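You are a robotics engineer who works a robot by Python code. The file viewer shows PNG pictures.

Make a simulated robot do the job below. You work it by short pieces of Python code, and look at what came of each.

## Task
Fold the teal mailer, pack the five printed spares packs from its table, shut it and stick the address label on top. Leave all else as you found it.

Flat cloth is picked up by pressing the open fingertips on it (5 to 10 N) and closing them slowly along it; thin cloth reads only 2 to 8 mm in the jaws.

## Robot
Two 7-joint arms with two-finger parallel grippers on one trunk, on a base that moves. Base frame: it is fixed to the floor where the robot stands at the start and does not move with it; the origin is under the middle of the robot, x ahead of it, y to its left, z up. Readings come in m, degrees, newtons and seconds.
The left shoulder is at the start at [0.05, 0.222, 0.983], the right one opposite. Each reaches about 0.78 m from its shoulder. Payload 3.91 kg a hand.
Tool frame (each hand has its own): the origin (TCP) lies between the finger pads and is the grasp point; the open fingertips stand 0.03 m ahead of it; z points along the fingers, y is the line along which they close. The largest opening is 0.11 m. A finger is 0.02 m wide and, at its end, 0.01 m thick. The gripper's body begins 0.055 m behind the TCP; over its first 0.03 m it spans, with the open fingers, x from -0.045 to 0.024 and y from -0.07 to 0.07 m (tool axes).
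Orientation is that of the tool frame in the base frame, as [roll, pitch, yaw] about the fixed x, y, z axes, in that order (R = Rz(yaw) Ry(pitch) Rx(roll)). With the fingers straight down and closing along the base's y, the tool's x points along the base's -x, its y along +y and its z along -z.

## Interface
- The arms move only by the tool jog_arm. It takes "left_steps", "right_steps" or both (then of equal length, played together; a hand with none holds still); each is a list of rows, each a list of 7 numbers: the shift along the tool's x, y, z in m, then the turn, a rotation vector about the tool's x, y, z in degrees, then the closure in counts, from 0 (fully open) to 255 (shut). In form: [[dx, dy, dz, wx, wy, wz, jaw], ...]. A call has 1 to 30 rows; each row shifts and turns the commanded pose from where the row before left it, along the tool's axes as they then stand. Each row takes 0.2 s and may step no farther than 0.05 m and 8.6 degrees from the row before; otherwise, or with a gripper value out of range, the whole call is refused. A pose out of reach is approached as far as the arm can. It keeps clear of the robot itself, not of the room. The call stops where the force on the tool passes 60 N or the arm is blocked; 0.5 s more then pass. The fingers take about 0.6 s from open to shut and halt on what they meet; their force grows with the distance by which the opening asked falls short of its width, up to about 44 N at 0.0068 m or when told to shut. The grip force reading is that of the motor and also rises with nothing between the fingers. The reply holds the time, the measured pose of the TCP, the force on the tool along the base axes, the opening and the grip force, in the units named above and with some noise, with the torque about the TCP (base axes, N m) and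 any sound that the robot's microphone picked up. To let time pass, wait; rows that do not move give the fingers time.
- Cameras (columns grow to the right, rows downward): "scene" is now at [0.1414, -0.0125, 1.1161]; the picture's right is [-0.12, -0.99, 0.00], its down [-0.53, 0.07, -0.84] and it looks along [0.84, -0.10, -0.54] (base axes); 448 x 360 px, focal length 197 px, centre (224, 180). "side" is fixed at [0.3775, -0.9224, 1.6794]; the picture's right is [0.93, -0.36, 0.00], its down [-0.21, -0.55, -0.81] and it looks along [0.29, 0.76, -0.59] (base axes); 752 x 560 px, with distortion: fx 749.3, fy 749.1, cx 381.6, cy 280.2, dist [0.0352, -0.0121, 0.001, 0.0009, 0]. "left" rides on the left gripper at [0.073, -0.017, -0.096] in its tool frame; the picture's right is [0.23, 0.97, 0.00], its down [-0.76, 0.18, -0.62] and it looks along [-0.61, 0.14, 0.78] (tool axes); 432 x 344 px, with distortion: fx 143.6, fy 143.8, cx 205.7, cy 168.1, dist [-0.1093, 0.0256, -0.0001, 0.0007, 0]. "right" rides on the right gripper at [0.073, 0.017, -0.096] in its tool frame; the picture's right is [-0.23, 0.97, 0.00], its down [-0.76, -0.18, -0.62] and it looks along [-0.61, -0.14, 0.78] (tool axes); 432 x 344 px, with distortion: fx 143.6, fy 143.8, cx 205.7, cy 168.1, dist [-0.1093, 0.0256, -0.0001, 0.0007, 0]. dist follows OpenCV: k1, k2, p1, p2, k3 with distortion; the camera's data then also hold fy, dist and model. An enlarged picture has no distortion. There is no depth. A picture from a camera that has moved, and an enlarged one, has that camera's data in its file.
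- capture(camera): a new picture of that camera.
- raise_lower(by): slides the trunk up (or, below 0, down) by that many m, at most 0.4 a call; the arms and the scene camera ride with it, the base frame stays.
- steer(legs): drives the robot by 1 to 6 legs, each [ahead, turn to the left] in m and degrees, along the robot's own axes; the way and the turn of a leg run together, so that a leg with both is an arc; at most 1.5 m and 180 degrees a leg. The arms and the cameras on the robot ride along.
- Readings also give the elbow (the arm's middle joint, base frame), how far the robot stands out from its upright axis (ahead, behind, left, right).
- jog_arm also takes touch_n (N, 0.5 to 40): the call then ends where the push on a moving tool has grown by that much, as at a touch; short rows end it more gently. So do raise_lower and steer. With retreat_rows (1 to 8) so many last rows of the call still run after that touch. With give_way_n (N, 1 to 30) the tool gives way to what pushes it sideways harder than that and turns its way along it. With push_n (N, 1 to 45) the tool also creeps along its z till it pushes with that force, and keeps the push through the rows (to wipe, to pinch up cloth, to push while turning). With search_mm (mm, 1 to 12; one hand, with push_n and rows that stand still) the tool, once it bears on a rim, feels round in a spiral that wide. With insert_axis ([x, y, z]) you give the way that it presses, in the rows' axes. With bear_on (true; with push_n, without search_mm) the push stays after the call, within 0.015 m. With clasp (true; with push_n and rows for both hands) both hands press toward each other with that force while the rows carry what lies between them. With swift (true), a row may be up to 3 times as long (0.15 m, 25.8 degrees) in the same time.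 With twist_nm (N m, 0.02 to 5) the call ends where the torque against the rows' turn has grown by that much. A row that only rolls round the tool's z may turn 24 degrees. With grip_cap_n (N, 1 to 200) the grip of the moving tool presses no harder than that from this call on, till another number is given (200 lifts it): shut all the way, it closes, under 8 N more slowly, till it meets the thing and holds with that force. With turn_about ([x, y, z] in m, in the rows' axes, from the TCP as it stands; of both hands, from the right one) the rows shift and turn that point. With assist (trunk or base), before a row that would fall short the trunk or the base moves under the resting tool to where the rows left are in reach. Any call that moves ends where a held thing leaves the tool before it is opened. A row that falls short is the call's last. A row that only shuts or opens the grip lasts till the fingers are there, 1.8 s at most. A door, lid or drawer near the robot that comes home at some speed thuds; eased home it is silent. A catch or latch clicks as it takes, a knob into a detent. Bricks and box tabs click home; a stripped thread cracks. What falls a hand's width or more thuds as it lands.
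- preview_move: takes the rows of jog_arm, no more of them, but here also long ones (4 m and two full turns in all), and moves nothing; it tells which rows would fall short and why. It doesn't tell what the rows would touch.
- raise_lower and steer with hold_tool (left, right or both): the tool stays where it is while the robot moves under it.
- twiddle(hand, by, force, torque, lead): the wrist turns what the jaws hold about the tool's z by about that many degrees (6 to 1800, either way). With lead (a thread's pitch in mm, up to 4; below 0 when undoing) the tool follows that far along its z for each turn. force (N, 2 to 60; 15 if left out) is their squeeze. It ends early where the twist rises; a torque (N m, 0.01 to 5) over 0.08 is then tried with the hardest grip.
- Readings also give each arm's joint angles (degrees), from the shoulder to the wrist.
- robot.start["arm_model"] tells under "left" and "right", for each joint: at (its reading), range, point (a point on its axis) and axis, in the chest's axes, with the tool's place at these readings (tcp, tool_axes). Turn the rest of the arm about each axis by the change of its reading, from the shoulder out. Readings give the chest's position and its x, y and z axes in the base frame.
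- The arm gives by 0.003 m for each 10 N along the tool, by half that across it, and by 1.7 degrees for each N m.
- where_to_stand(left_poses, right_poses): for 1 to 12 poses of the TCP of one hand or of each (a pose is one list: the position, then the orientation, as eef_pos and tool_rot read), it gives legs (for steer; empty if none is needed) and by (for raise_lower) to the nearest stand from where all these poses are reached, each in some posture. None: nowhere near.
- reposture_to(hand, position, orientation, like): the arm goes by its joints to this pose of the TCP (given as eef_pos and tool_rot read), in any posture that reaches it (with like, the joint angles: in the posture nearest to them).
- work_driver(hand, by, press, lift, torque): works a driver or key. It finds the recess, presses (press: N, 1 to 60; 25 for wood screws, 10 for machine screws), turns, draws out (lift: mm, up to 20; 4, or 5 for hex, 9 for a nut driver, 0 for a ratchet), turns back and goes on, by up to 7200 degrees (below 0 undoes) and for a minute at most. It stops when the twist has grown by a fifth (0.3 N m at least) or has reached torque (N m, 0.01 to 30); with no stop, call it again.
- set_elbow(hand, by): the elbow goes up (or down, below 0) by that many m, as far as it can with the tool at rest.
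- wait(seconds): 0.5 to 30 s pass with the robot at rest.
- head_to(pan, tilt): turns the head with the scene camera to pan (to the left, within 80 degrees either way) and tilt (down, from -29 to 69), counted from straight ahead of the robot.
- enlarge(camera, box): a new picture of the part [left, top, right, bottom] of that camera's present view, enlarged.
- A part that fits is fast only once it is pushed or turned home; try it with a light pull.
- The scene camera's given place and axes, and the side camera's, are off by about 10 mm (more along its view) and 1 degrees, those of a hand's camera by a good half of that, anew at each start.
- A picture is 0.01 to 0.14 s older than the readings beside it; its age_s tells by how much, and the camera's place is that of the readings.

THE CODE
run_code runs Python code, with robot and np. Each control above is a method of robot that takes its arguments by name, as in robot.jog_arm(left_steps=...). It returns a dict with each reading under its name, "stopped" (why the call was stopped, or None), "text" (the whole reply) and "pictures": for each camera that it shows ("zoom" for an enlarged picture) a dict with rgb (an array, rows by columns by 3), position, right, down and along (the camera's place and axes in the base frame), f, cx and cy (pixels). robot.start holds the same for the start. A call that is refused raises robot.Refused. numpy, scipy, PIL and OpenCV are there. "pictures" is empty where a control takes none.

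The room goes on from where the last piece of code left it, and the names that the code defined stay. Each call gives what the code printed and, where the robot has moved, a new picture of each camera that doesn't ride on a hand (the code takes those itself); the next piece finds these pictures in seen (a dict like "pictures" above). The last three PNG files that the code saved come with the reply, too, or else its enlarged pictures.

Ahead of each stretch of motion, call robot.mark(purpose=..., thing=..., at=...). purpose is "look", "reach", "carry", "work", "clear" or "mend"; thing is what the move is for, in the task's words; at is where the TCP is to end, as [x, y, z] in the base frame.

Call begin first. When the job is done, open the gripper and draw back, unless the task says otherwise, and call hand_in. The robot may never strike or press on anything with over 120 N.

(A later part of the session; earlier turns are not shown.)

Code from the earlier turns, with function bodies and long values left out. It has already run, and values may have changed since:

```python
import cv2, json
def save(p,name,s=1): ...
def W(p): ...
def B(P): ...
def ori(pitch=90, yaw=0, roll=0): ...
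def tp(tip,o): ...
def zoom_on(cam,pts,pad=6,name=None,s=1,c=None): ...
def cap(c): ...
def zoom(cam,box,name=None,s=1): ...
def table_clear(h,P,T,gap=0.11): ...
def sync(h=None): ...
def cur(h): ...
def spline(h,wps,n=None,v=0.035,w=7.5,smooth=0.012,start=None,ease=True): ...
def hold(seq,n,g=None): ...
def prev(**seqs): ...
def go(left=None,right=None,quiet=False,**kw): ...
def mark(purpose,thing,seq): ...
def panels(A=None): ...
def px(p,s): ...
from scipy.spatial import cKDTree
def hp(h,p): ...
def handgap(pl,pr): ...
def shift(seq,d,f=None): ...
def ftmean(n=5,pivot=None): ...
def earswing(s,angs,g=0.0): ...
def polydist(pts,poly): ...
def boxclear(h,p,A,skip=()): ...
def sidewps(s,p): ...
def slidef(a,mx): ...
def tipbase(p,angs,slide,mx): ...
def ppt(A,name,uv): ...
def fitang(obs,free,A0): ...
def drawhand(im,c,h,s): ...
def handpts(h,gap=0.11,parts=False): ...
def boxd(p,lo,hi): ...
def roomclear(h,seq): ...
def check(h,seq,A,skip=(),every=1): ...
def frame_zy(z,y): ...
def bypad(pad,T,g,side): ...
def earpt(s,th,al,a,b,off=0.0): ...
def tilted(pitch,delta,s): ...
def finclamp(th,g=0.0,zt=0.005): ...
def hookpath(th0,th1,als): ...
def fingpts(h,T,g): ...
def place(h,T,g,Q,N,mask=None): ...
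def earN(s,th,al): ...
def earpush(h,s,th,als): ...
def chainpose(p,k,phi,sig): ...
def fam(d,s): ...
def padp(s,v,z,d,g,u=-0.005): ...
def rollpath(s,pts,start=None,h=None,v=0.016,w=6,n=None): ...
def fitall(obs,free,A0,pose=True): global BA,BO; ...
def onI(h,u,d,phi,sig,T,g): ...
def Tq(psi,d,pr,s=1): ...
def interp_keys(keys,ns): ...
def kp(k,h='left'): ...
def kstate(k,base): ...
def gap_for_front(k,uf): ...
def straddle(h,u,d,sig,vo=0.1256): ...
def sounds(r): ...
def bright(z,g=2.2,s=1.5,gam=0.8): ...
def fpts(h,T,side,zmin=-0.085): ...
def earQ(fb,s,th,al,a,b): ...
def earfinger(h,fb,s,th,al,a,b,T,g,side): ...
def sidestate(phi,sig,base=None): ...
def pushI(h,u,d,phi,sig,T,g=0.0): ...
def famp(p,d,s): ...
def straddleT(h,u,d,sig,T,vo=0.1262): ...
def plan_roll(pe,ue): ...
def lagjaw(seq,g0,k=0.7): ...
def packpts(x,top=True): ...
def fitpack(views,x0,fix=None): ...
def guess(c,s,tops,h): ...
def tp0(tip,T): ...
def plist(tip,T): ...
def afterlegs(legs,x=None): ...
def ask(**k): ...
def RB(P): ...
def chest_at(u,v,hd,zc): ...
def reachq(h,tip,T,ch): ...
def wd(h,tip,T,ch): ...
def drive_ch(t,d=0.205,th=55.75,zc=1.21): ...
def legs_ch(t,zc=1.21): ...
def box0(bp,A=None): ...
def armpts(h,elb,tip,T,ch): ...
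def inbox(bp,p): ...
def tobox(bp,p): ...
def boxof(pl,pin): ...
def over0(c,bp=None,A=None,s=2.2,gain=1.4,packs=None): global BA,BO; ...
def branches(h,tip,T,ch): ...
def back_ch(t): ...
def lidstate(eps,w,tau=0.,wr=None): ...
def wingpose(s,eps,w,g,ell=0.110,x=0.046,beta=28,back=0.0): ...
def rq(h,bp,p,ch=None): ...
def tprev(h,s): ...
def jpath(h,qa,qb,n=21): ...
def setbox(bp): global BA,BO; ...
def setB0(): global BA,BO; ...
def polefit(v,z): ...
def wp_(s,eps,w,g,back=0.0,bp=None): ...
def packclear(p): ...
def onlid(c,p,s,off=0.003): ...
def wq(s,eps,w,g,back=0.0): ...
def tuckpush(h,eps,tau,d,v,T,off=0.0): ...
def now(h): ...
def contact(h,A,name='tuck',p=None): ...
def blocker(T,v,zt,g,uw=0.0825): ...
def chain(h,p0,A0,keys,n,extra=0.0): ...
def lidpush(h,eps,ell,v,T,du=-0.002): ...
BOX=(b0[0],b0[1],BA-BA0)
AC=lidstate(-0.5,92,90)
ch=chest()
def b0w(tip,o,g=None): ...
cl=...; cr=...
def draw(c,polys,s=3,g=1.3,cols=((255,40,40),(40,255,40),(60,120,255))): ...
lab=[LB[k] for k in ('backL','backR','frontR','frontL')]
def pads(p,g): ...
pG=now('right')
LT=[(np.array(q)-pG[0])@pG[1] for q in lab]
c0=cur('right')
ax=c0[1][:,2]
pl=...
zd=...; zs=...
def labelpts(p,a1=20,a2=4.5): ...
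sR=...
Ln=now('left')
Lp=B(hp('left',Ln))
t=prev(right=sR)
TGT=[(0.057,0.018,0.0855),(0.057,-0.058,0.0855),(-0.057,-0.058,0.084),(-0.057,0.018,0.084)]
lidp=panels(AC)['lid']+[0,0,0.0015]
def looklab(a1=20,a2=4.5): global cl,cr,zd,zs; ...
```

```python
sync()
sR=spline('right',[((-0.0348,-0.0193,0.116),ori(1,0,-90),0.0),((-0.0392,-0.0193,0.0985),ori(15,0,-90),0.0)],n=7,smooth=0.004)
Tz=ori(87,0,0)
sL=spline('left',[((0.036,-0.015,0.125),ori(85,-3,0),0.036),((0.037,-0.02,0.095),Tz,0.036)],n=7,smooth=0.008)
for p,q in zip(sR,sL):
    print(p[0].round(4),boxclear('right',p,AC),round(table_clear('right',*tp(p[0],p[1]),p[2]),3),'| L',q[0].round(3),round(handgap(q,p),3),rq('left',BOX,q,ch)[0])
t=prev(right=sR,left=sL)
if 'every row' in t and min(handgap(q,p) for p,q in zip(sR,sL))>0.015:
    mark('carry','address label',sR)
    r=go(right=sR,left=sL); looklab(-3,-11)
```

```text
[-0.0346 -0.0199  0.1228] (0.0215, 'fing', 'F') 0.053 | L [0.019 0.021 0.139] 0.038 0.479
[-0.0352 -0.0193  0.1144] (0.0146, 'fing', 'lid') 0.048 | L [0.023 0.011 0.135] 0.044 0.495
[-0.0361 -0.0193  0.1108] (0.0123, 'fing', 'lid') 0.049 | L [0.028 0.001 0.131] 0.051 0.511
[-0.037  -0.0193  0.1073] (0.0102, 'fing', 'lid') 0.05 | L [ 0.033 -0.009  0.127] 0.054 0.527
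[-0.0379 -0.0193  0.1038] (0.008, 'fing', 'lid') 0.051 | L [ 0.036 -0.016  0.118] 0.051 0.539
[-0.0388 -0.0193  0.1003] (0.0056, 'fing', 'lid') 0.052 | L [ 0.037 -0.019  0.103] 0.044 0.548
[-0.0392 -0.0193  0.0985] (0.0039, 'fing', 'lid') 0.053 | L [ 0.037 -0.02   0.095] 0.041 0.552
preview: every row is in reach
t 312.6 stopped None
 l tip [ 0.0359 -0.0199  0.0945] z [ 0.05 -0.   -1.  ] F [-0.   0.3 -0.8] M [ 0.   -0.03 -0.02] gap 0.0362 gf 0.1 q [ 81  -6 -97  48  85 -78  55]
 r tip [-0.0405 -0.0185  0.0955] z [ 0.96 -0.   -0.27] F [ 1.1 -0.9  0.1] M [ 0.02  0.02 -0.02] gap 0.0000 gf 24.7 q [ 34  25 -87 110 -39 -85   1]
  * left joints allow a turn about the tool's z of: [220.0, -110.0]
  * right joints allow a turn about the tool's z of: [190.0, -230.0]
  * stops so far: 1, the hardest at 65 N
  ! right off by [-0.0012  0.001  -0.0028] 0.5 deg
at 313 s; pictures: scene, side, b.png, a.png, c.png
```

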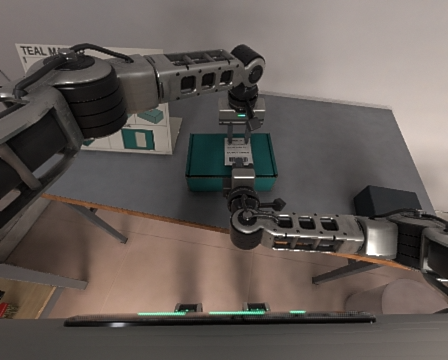

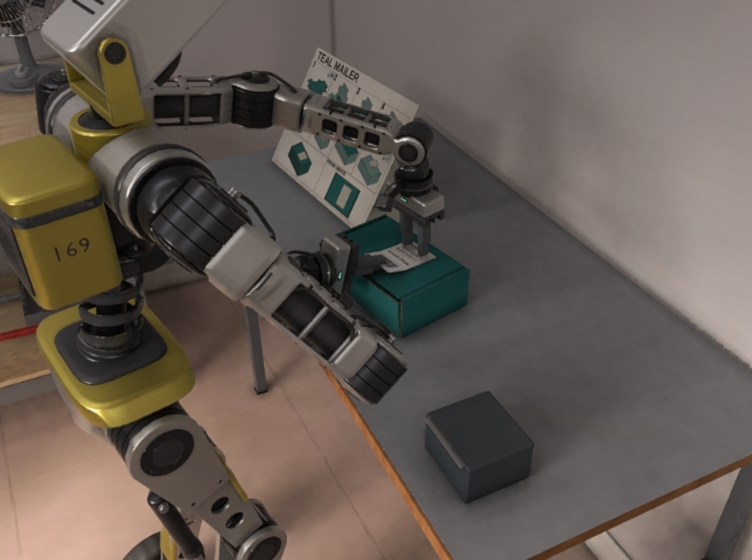

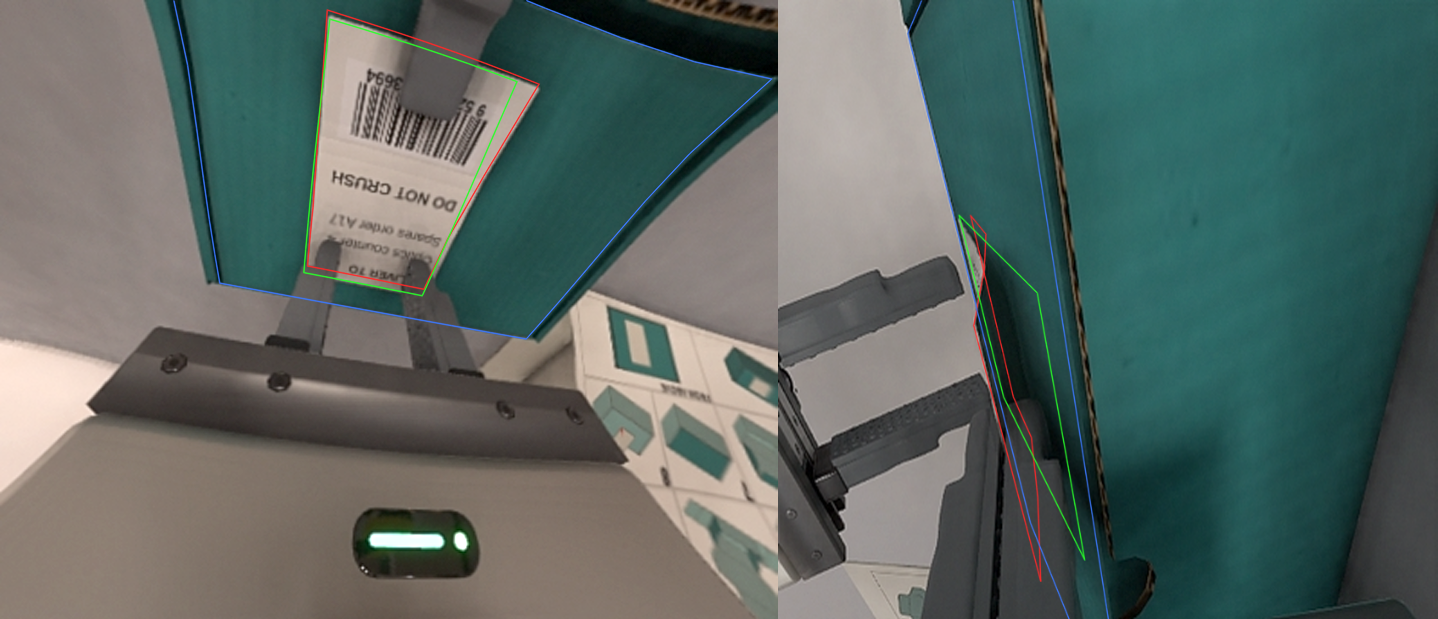

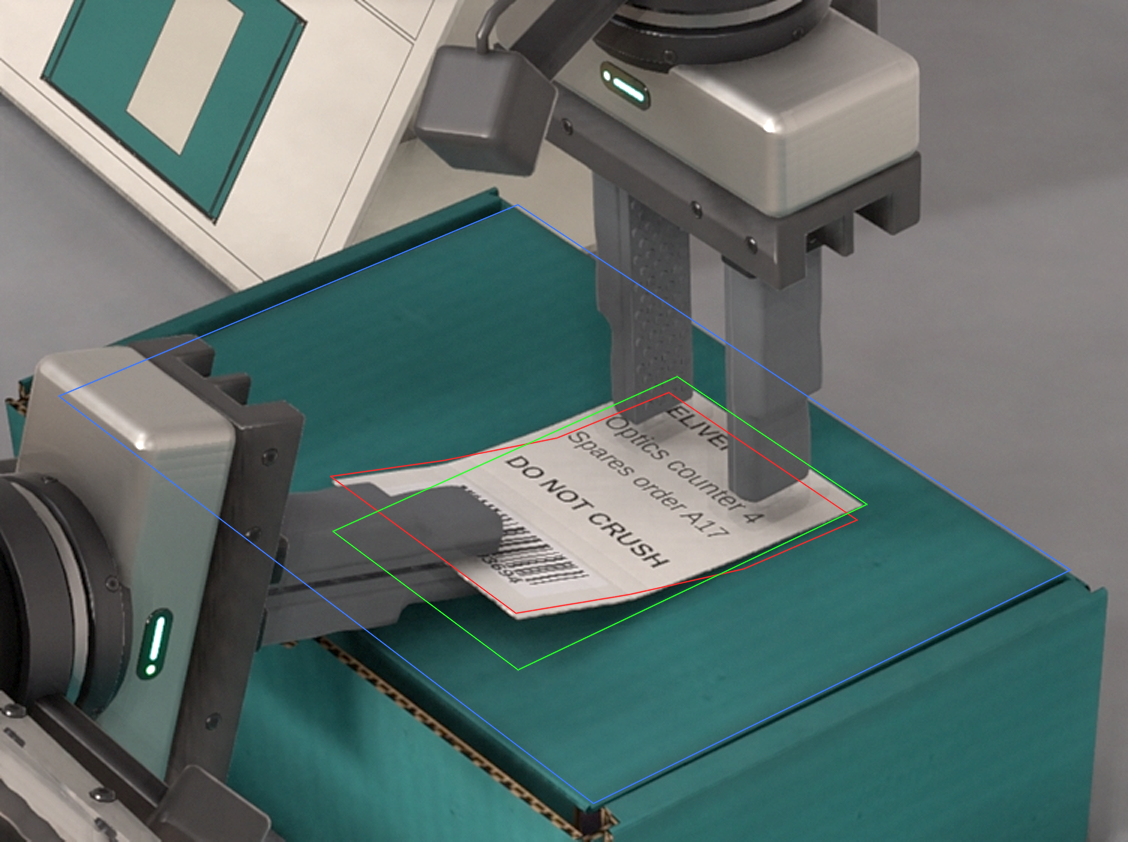

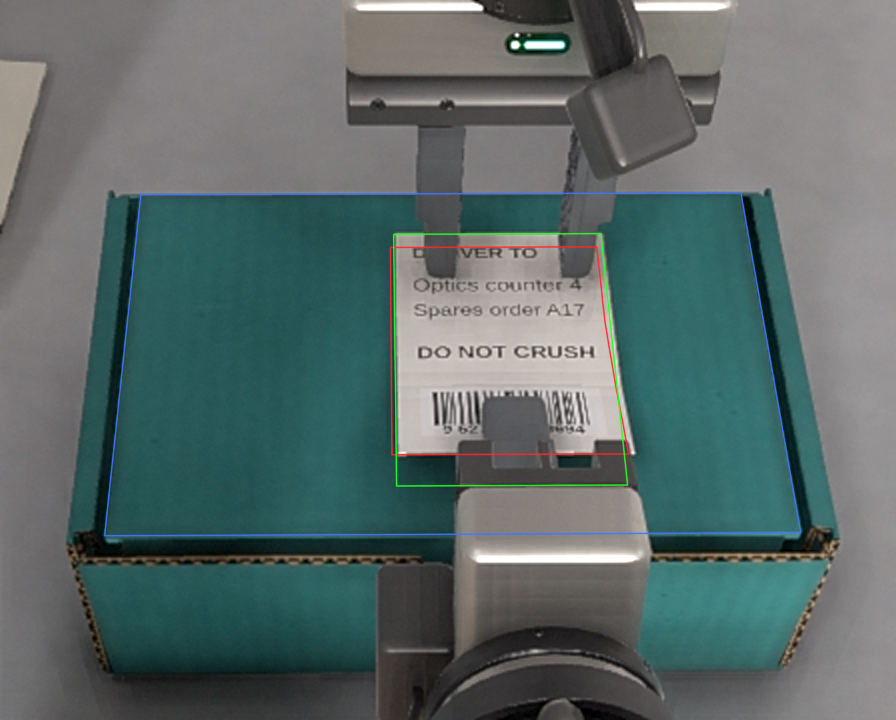

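```python
c0=cur('left')
pz=[(c0[0]-[0,0,d],c0[1],c0[2]) for d in (0.004,0.007,0.009,0.0105,0.012,0.0135,0.015)]
mark('work','address label onto the lid',pz)
r=go(left=pz,touch_n=7)
looklab(-3,-11)
```

```text
t 314.5 stopped stopped in row 7 (left hand): the force on the tool changed by as much as was asked; the commanded pose now lies on the row's line, as far along as the tool got
 l tip [ 0.0359 -0.022   0.0859] z [ 0.05 -0.   -1.  ] F [-0.1  0.8  1.2] M [0.01 0.02 0.01] gap 0.0362 gf 0.0 q [ 80  -6 -97  47  84 -78  55]
 r tip [-0.0405 -0.0183  0.0955] z [ 0.96 -0.   -0.27] F [-0.6 -0.2 -0.3] M [-0.03  0.04  0.  ] gap 0.0000 gf 24.6 q [ 34  25 -87 110 -39 -85   1]
  * left joints allow a turn about the tool's z of: [220.0, -120.0]
  * stops so far: 1, the hardest at 65 N
  * stopped in row 7 (left hand): the force on the tool changed by as much as was asked; the commanded pose now lies on the row's line, as far along as the tool got
at 314 s; pictures: scene, side, b.png, a.png, c.png
```

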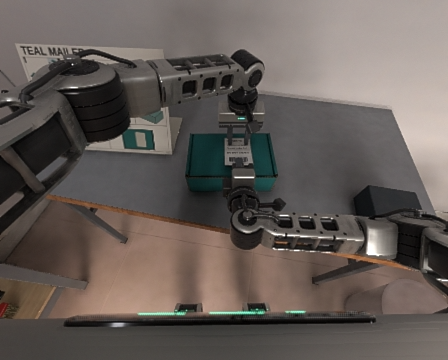

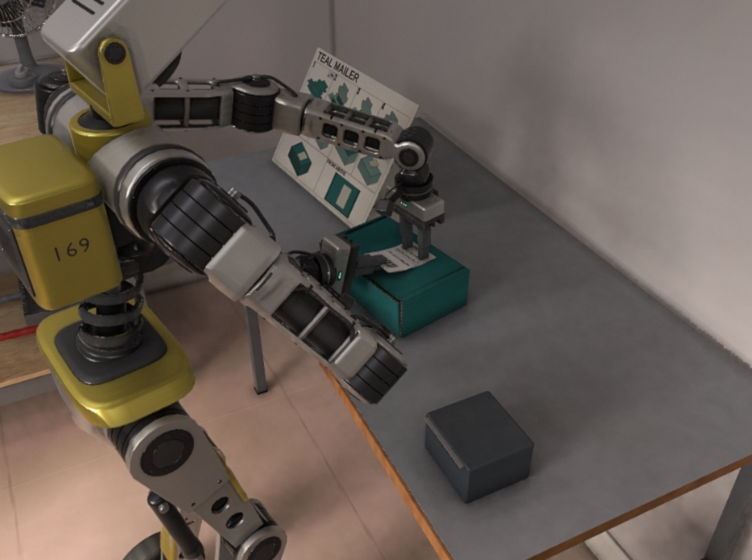

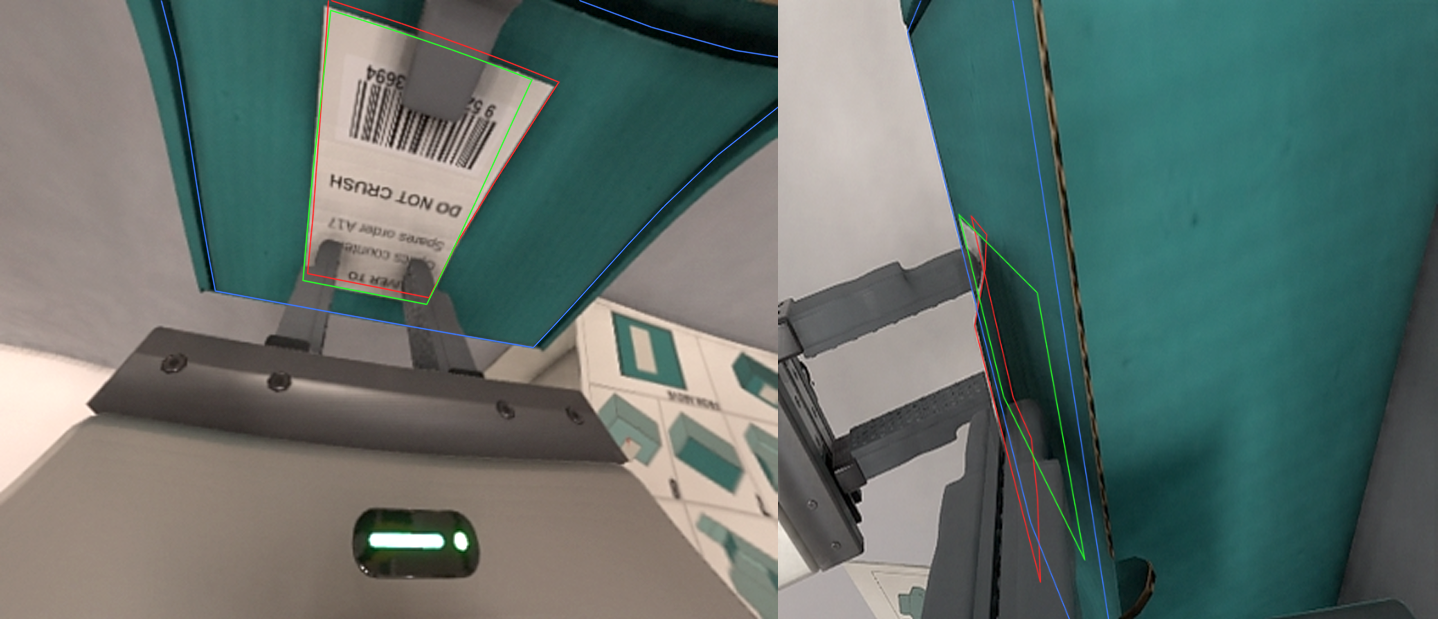

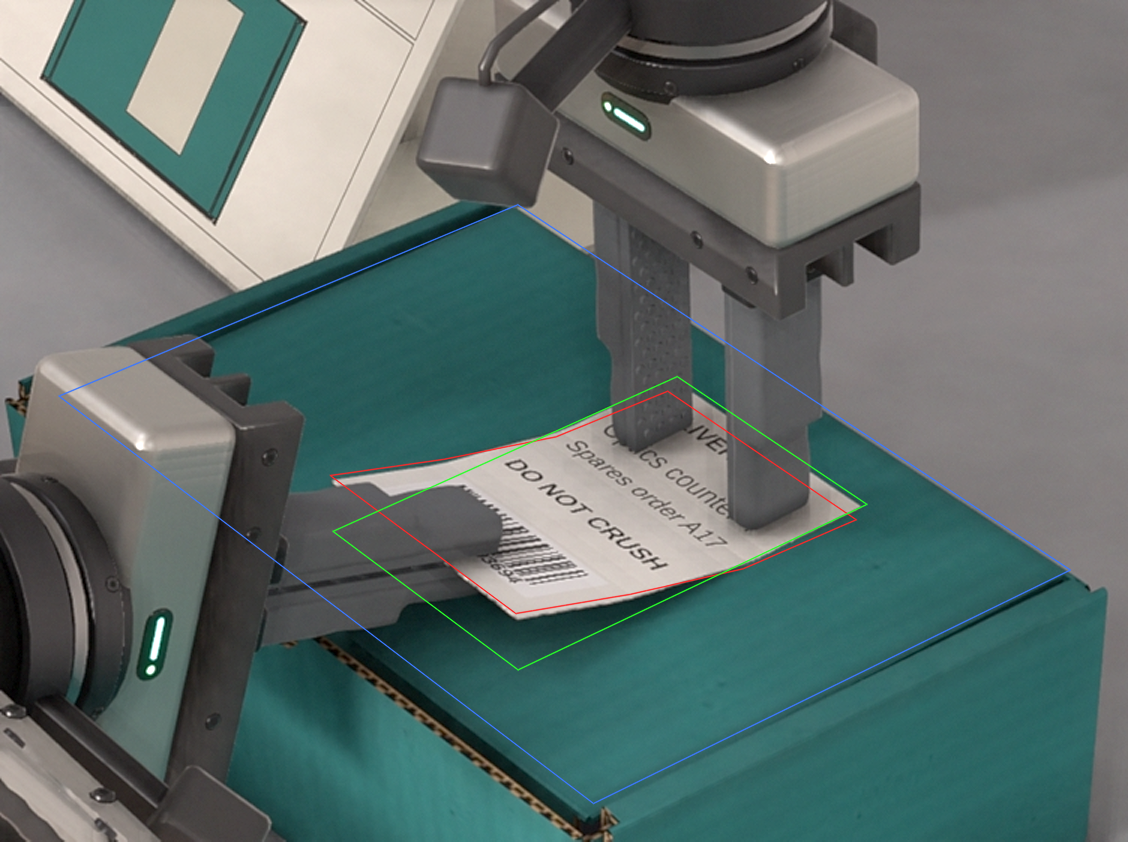

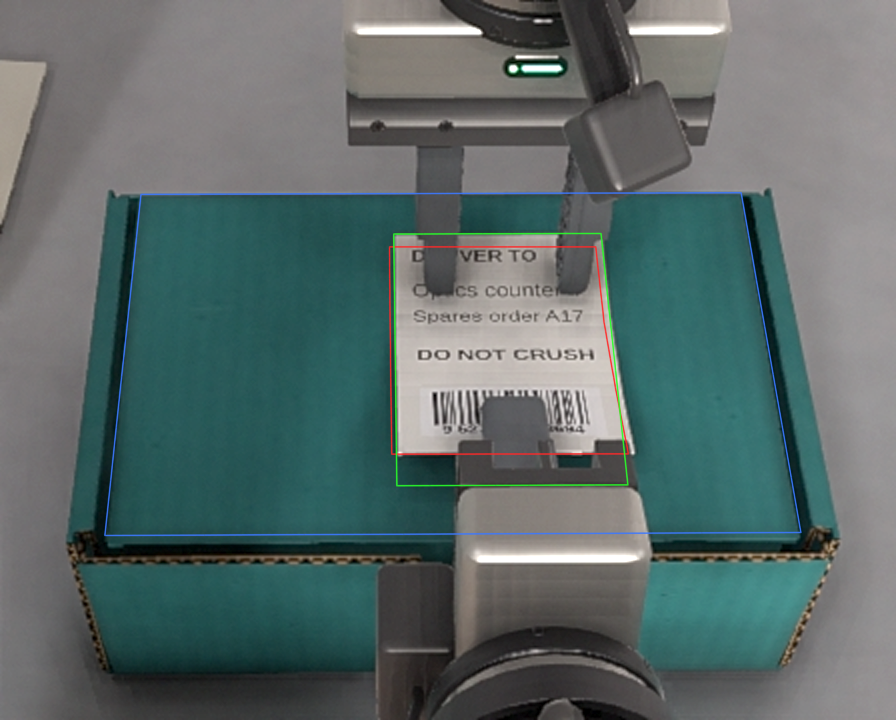

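```python
c0=cur('left'); cR=cur('right'); up=-cR[1][:,1]; ax=cR[1][:,2]; print(up.round(2))
pL=[(c0[0]-[0,0,0.003],c0[1],c0[2])]
q0=cR[0]+0.0022*up
pR_=[(q0,cR[1],0.0),(q0,cR[1],0.008),(q0,cR[1],0.008)]
pR_+=[(q0-d*ax,cR[1],0.008) for d in (0.008,0.02,0.036,0.055,0.068)]
print([boxclear('right',p,lidstate(-1.7,92,90))[0] for p in pR_])
t=prev(right=pR_,left=hold(pL,len(pR_)-1))
if 'every row' in t:
    mark('clear','address label',pR_)
    r=go(right=pR_,left=pL)
    labelpts_=labelpts; 
    zd=zoom_on('side',list(lidp)+[q+[0,0,0.05] for q in lidp],pad=6,name='a.png')
    zs=zoom_on('scene',list(lidp),pad=12,name='c.png')
    cl=cap('left'); cr=zoom('right',[150,50,310,200],'b.png',1)
    save(np.hstack([draw(cl,[TGT],1.8,1.3),cv2.resize(bright(cr,1.3,1.8),(660,619))]),'b.png'); save(draw(zd,[TGT],1.5,1.5),'a.png'); save(draw(zs,[TGT],2,1.3),'c.png')
```

```text
[ 0.26 -0.    0.97]
[0.0085, 0.0047, 0.0047, 0.0067, 0.0074, 0.0125, 0.0182, 0.0289]
preview: every row is in reach
t 316.8 stopped None
 l tip [ 0.0359 -0.022   0.0858] z [ 0.05 -0.   -1.  ] F [-0.9  0.9  7.9] M [0.06 0.09 0.02] gap 0.0362 gf 0.1 q [ 80  -6 -97  47  84 -78  55]
 r tip [-0.1052 -0.0181  0.1153] z [ 0.96 -0.   -0.27] F [0.5 0.6 0.1] M [ 0.02  0.02 -0.01] gap 0.0081 gf 0.0 q [ 30  26 -92 121 -46 -94  -2]
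  * left joints allow a turn about the tool's z of: [220.0, -120.0]
  * right joints allow a turn about the tool's z of: [140.0, -200.0]
  * stops so far: 1, the hardest at 65 N
  ! left off by [0.     0.     0.0029] 0.0 deg
  ! right off by [-0.0008  0.0013 -0.0027] 0.4 deg
at 317 s; pictures: scene, side, b.png, a.png, c.png
```

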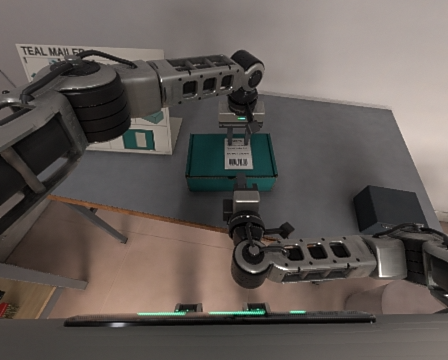

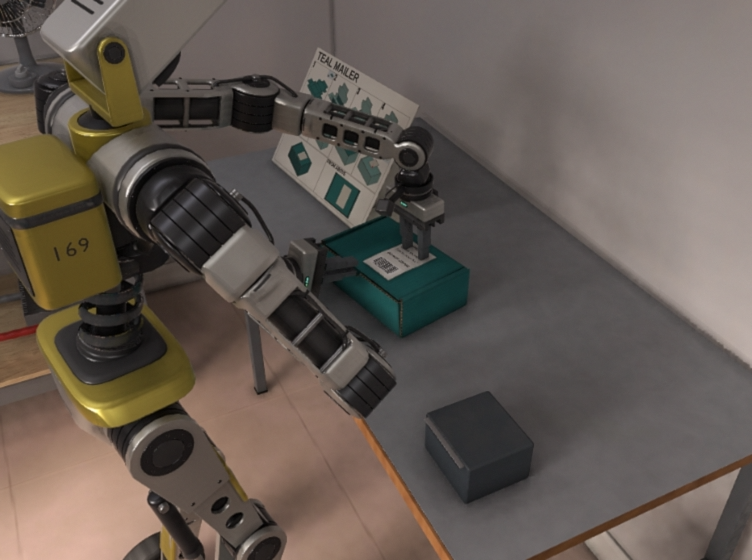

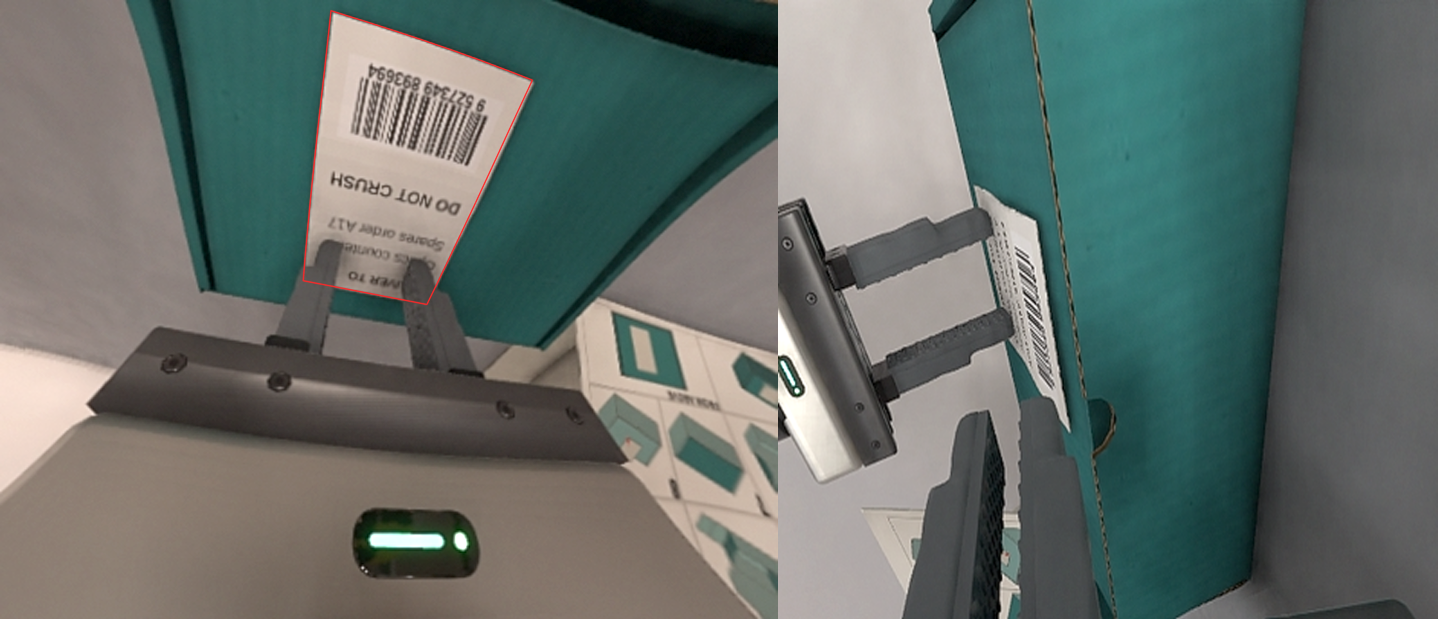

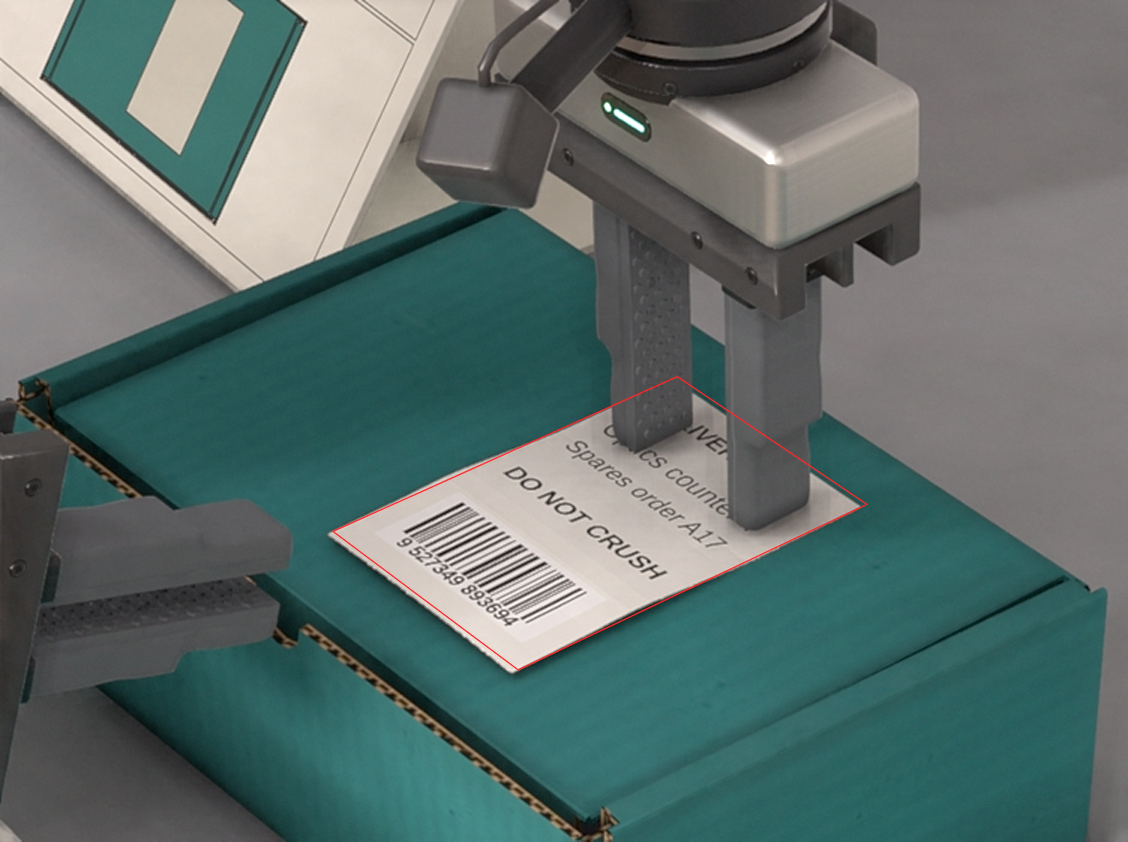

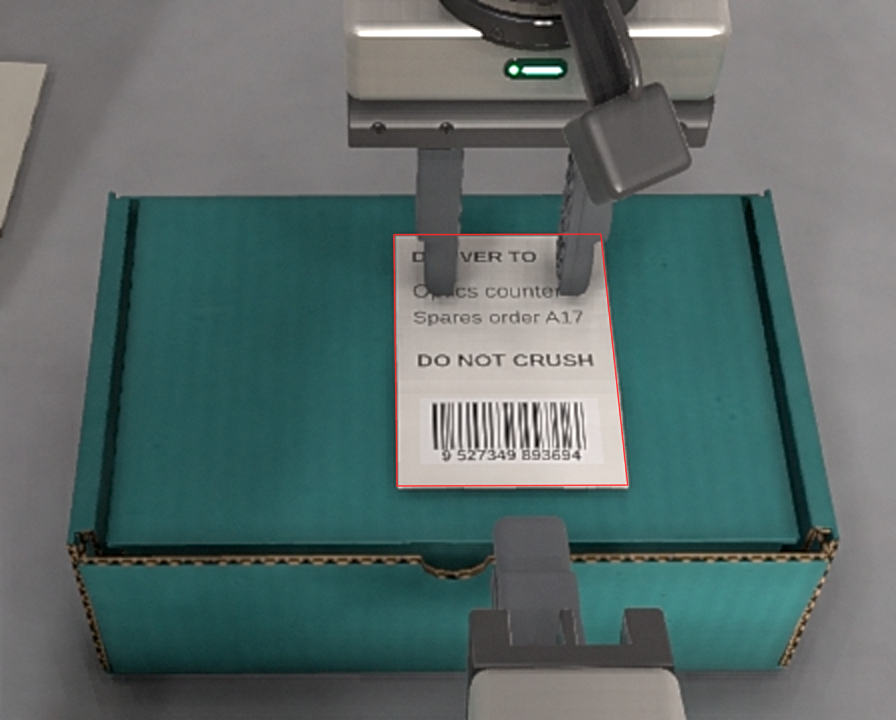

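```python
c0=cur('left'); Tz=c0[1]; g=c0[2]; print(c0[0])
v0=c0[0][1]
hop=lambda ua,ub,za,zb:[(np.array(p),Tz,g) for p in ((ua,v0,za+0.005),(ua+0.25*(ub-ua),v0,za+0.010),(ua+0.85*(ub-ua),v0,zb+0.009),(ub,v0,zb+0.004),(ub,v0,zb+0.0005),(ub,v0,zb-0.0018),(ub,v0,zb-0.0034),(ub,v0,zb-0.0034),(ub,v0,zb-0.0034))]
pL=hop(0.036,0.0,0.0858,0.0845)
sR=spline('right',[((-0.17,-0.16,0.135),ori(6,0,-90),0.10)],n=len(pL))
print([round(handgap(a_,b__),3) for a_,b__ in zip(pL,sR)],[boxclear('right',p,AC)[0] for p in sR],[rq('right',BOX,p,ch)[0] for p in sR],roomclear('right',sR))
t=prev(left=pL,right=sR)
if 'every row' in t:
    mark('work','address label onto the lid',pL)
    r=go(left=pL,right=sR)
    zd=zoom_on('side',list(lidp)+[q+[0,0,0.03] for q in lidp],pad=6,name='a.png'); save(bright(zd,1.5,1.5),'a.png')
```

```text
[ 0.0359 -0.022   0.0829]
[np.float64(0.074), np.float64(0.07), np.float64(0.055), np.float64(0.047), np.float64(0.052), np.float64(0.065), np.float64(0.083), np.float64(0.102), np.float64(0.111)] [0.0314, 0.0378, 0.0452, 0.0531, 0.0609, 0.0687, 0.0766, 0.0869, 0.0931] [0.315, 0.304, 0.295, 0.286, 0.278, 0.272, 0.267, 0.264, 0.263] card 0.291 disp 0.108
preview: right hand would fall short: row 6, 7, 8, 9 (row 6: the arm would meet the robot's body; short by 0.017 m and 1.0 degrees; no clear posture reaches the last pose from here; it does with the base -0.1 m ahead and 0.0 to the left; it does with the tool turned by [-4.0, 14.0, 0.0] degrees about the base axes; with assist the robot looks for a place from which the rows are in reach)
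at 317 s; pictures: scene, side
```

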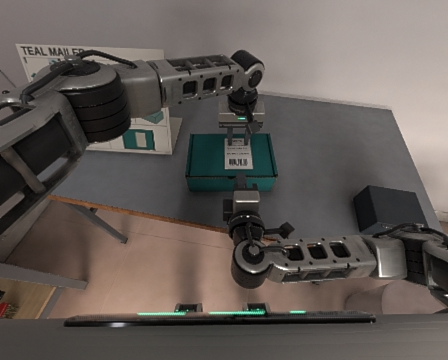

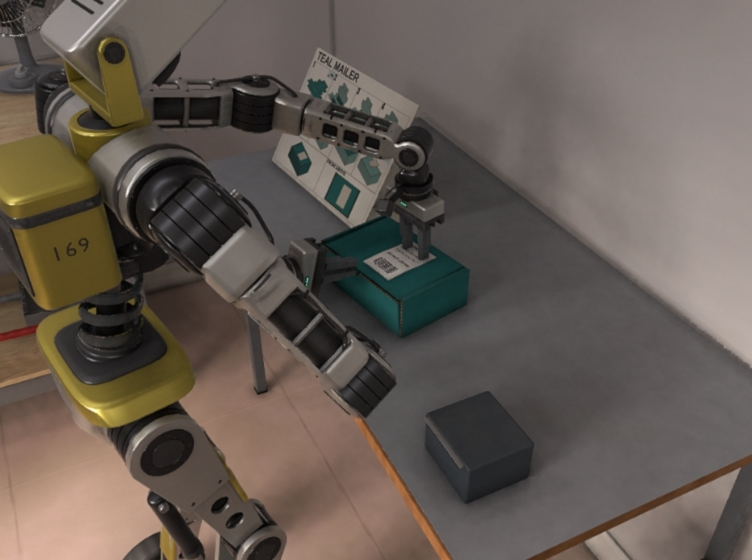

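```python
for tgt,o in (((-0.15,-0.21,0.135),(-2,-2,-90)),((-0.13,-0.22,0.13),(0,0,-90)),((-0.13,-0.22,0.13),(0,10,-90))):
    sR=spline('right',[(tgt,ori(*o),0.10)],n=len(pL))
    print(min(round(handgap(a_,b__),3) for a_,b__ in zip(pL,sR)),min(boxclear('right',p,AC)[0] for p in sR),min(rq('right',BOX,p,ch)[0] for p in sR),roomclear('right',sR))
    t=prev(left=pL,right=sR)
    if 'every row' in t: break
if 'every row' in t:
    mark('work','address label onto the lid',pL)
    r=go(left=pL,right=sR)
    zd=zoom_on('side',list(lidp)+[q+[0,0,0.03] for q in lidp],pad=6,name='a.png'); save(bright(zd,1.5,1.5),'a.png')
```

```text
0.055 0.0302 0.289 card 0.292 disp 0.055
preview: every row is in reach
t 319.0 stopped None
 l tip [-0.0018 -0.0212  0.0849] z [ 0.05 -0.   -1.  ] F [-1.6  0.5  8.3] M [ 0.03  0.1  -0.02] gap 0.0362 gf 0.2 q [ 80  -1 -97  62  81 -78  64]
 r tip [-0.1523 -0.2084  0.1351] z [ 1.   -0.04  0.03] F [ 0.3 -0.5 -0.8] M [-0.01  0.01  0.  ] gap 0.1002 gf 0.1 q [  25   63 -101  127  -75  -91   26]
  * left joints allow a turn about the tool's z of: [230.0, -110.0]
  * right joints allow a turn about the tool's z of: [140.0, -200.0]
  * stops so far: 1, the hardest at 65 N
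  ! left off by [-0.0018  0.0007  0.0038] 0.1 deg
  ! right off by [-0.0023  0.0017  0.0003] 0.5 deg
at 319 s; pictures: scene, side, a.png
```

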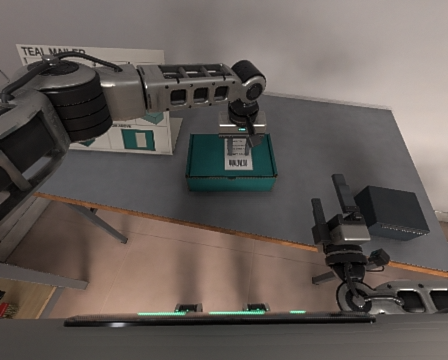

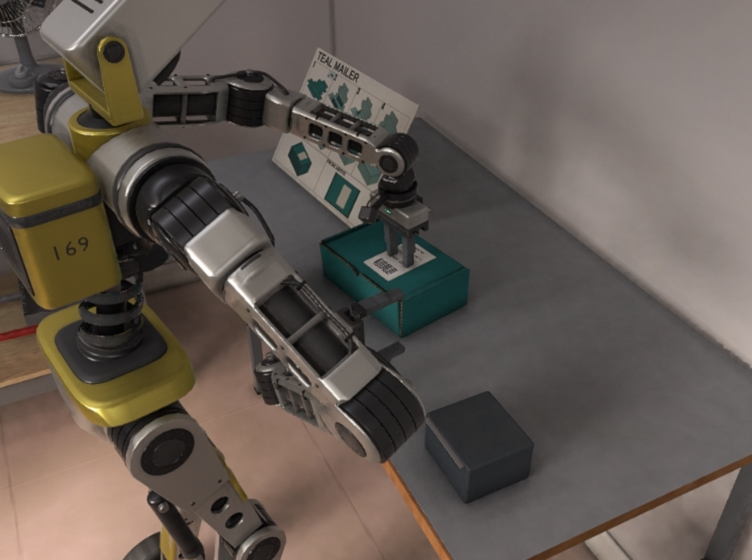

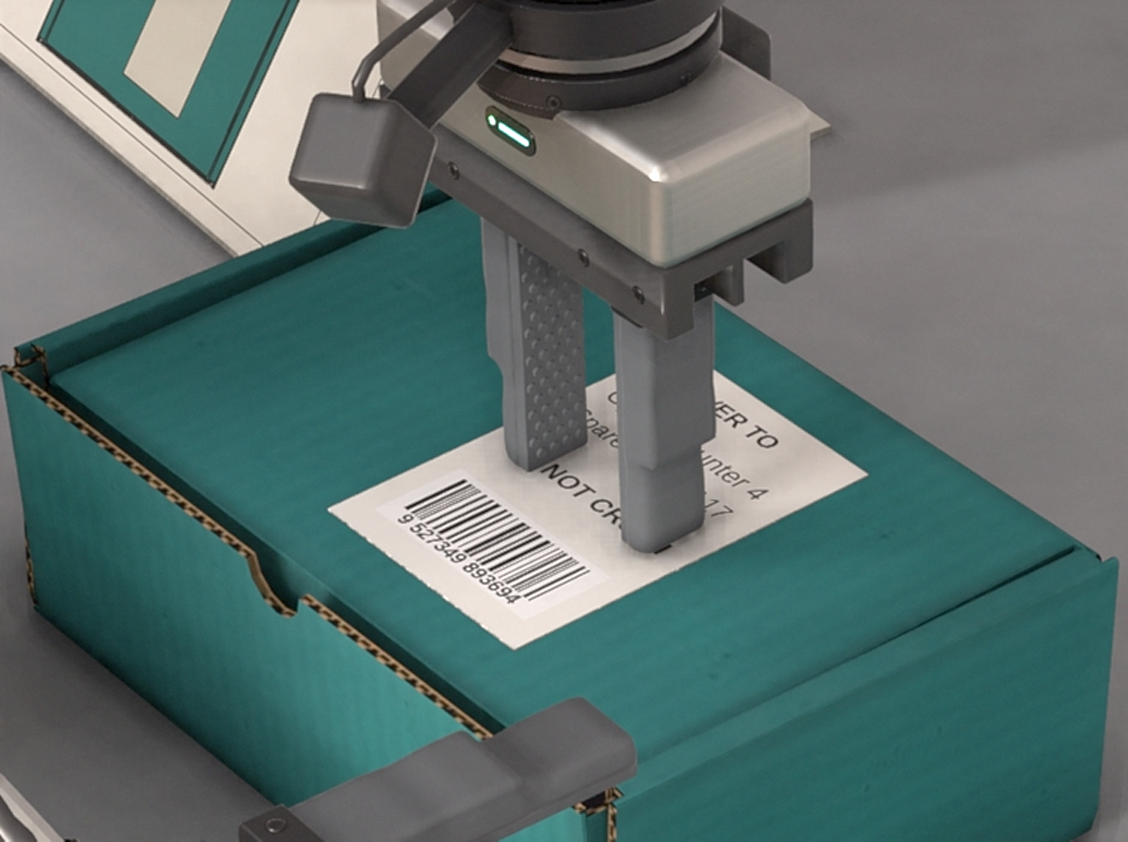

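```python
pL=hop(0.0,-0.039,0.0845,0.0832)
t=prev(left=pL)
if 'every row' in t:
    mark('work','address label onto the lid',pL)
    r=go(left=pL)
    zd=zoom_on('side',list(lidp)+[q+[0,0,0.03] for q in lidp],pad=6,name='a.png'); save(bright(zd,1.5,1.5),'a.png')
```

```text
preview: every row is in reach
t 320.9 stopped None
 l tip [-0.0393 -0.0199  0.0837] z [ 0.05 -0.   -1.  ] F [-2.7  1.8  8.2] M [0.12 0.13 0.03] gap 0.0359 gf 0.1 q [ 80   2 -99  74  80 -78  74]
 r tip [-0.1523 -0.2083  0.1358] z [ 1.   -0.04  0.03] F [ 0.4 -0.8  0.4] M [-0.03 -0.   -0.04] gap 0.1002 gf 0.2 q [  25   63 -101  128  -75  -91   26]
  * left_mean force: [-2.72, 0.4, 8.86]
  * right_mean force: [0.06, -0.18, 0.35]
  * left joints allow a turn about the tool's z of: [240.0, -100.0]
  * stops so far: 1, the hardest at 65 N
  ! left off by [-0.0002  0.0021  0.0039] 0.2 deg
at 321 s; pictures: scene, side, a.png
```

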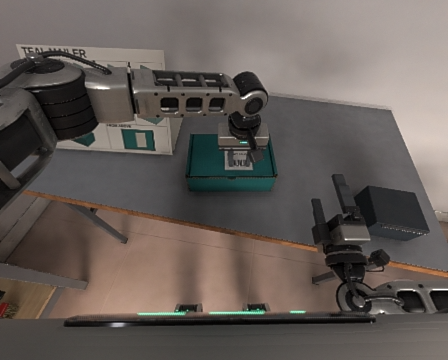

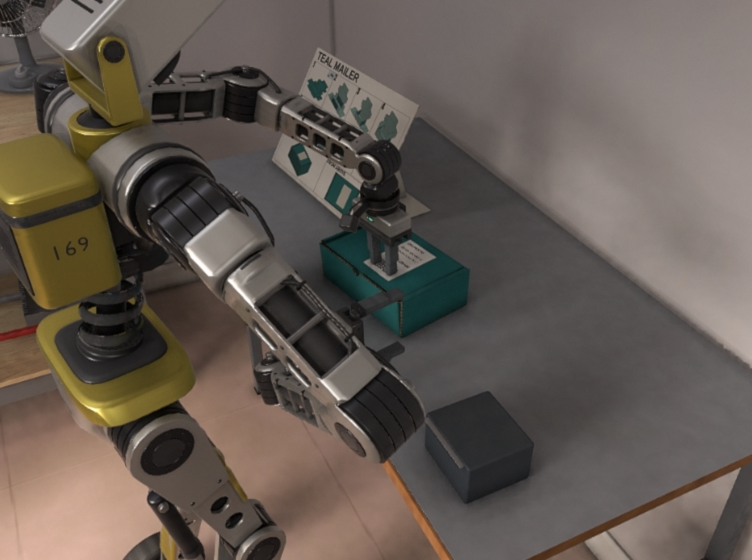

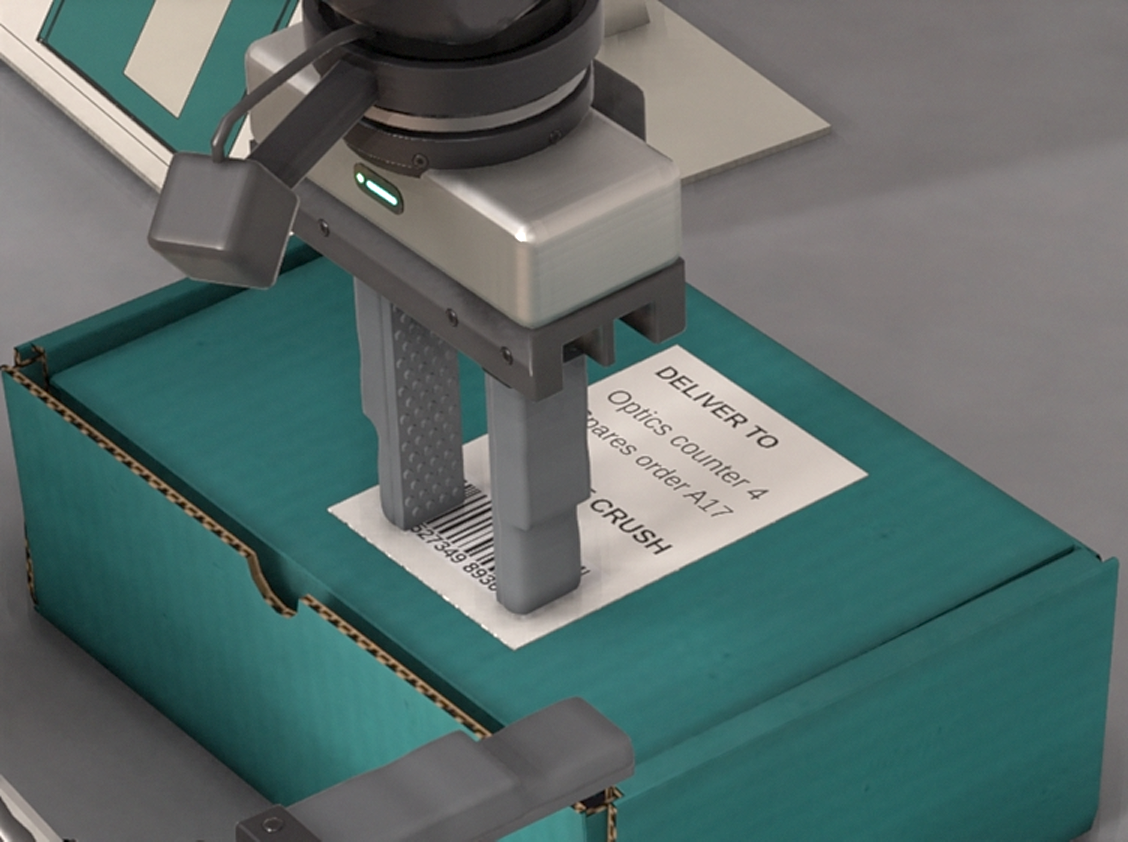

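```python
c0=cur('left')
sL=[(c0[0]+[0,0,0.008],c0[1],c0[2])]
sL+=spline('left',[(c0[0]+[-0.003,0.003,0.04],c0[1],0.045),((-0.115,0.16,0.18),ori(80,-8,0),0.11)],start=sL[-1],smooth=0.012)
print([boxclear('left',p,AC)[0] for p in sL],min(rq('left',BOX,p,ch)[0] for p in sL),roomclear('left',sL))
t=prev(left=sL)
if 'every row' in t:
    mark('clear','teal mailer',sL)
    r=go(left=sL)
    zd=zoom_on('side',list(lidp)+[q*[1.1,1.1,0] for q in lidp],pad=8,name='a.png'); save(bright(zd,1.7,1.6),'a.png')
    zs=zoom_on('scene',list(lidp)+[q*[1.1,1.1,0] for q in lidp],pad=8,name='c.png'); save(bright(zs,1.4,2.2),'c.png')
    cl=cap('left'); cr=cap('right'); save(np.hstack([bright(cl,1.3,1.6),bright(cr,1.3,1.6)]),'b.png')
```

```text
[0.0023, 0.0187, 0.0395, 0.0495, 0.0585, 0.0687, 0.0809, 0.0932, 0.0998] 0.305 card 0.197 disp 0.287
preview: every row is in reach
t 323.2 stopped None
 l tip [-0.1141  0.1595  0.1788] z [ 0.17 -0.03 -0.98] F [ 0.6  0.5 -0.2] M [ 0.01 -0.   -0.04] gap 0.1102 gf 0.1 q [ 93  45 -96 125  80 -82  73]
 r tip [-0.152  -0.208   0.1353] z [ 1.   -0.04  0.03] F [-0.3  0.3  0.6] M [-0.03  0.01 -0.01] gap 0.1002 gf 0.1 q [  25   63 -101  128  -75  -91   26]
  * left joints allow a turn about the tool's z of: [240.0, -100.0]
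  * stops so far: 1, the hardest at 65 N
  ! left off by [ 0.0009 -0.0004 -0.0012] 0.1 deg
at 323 s; pictures: scene, side, a.png, c.png, b.png
```

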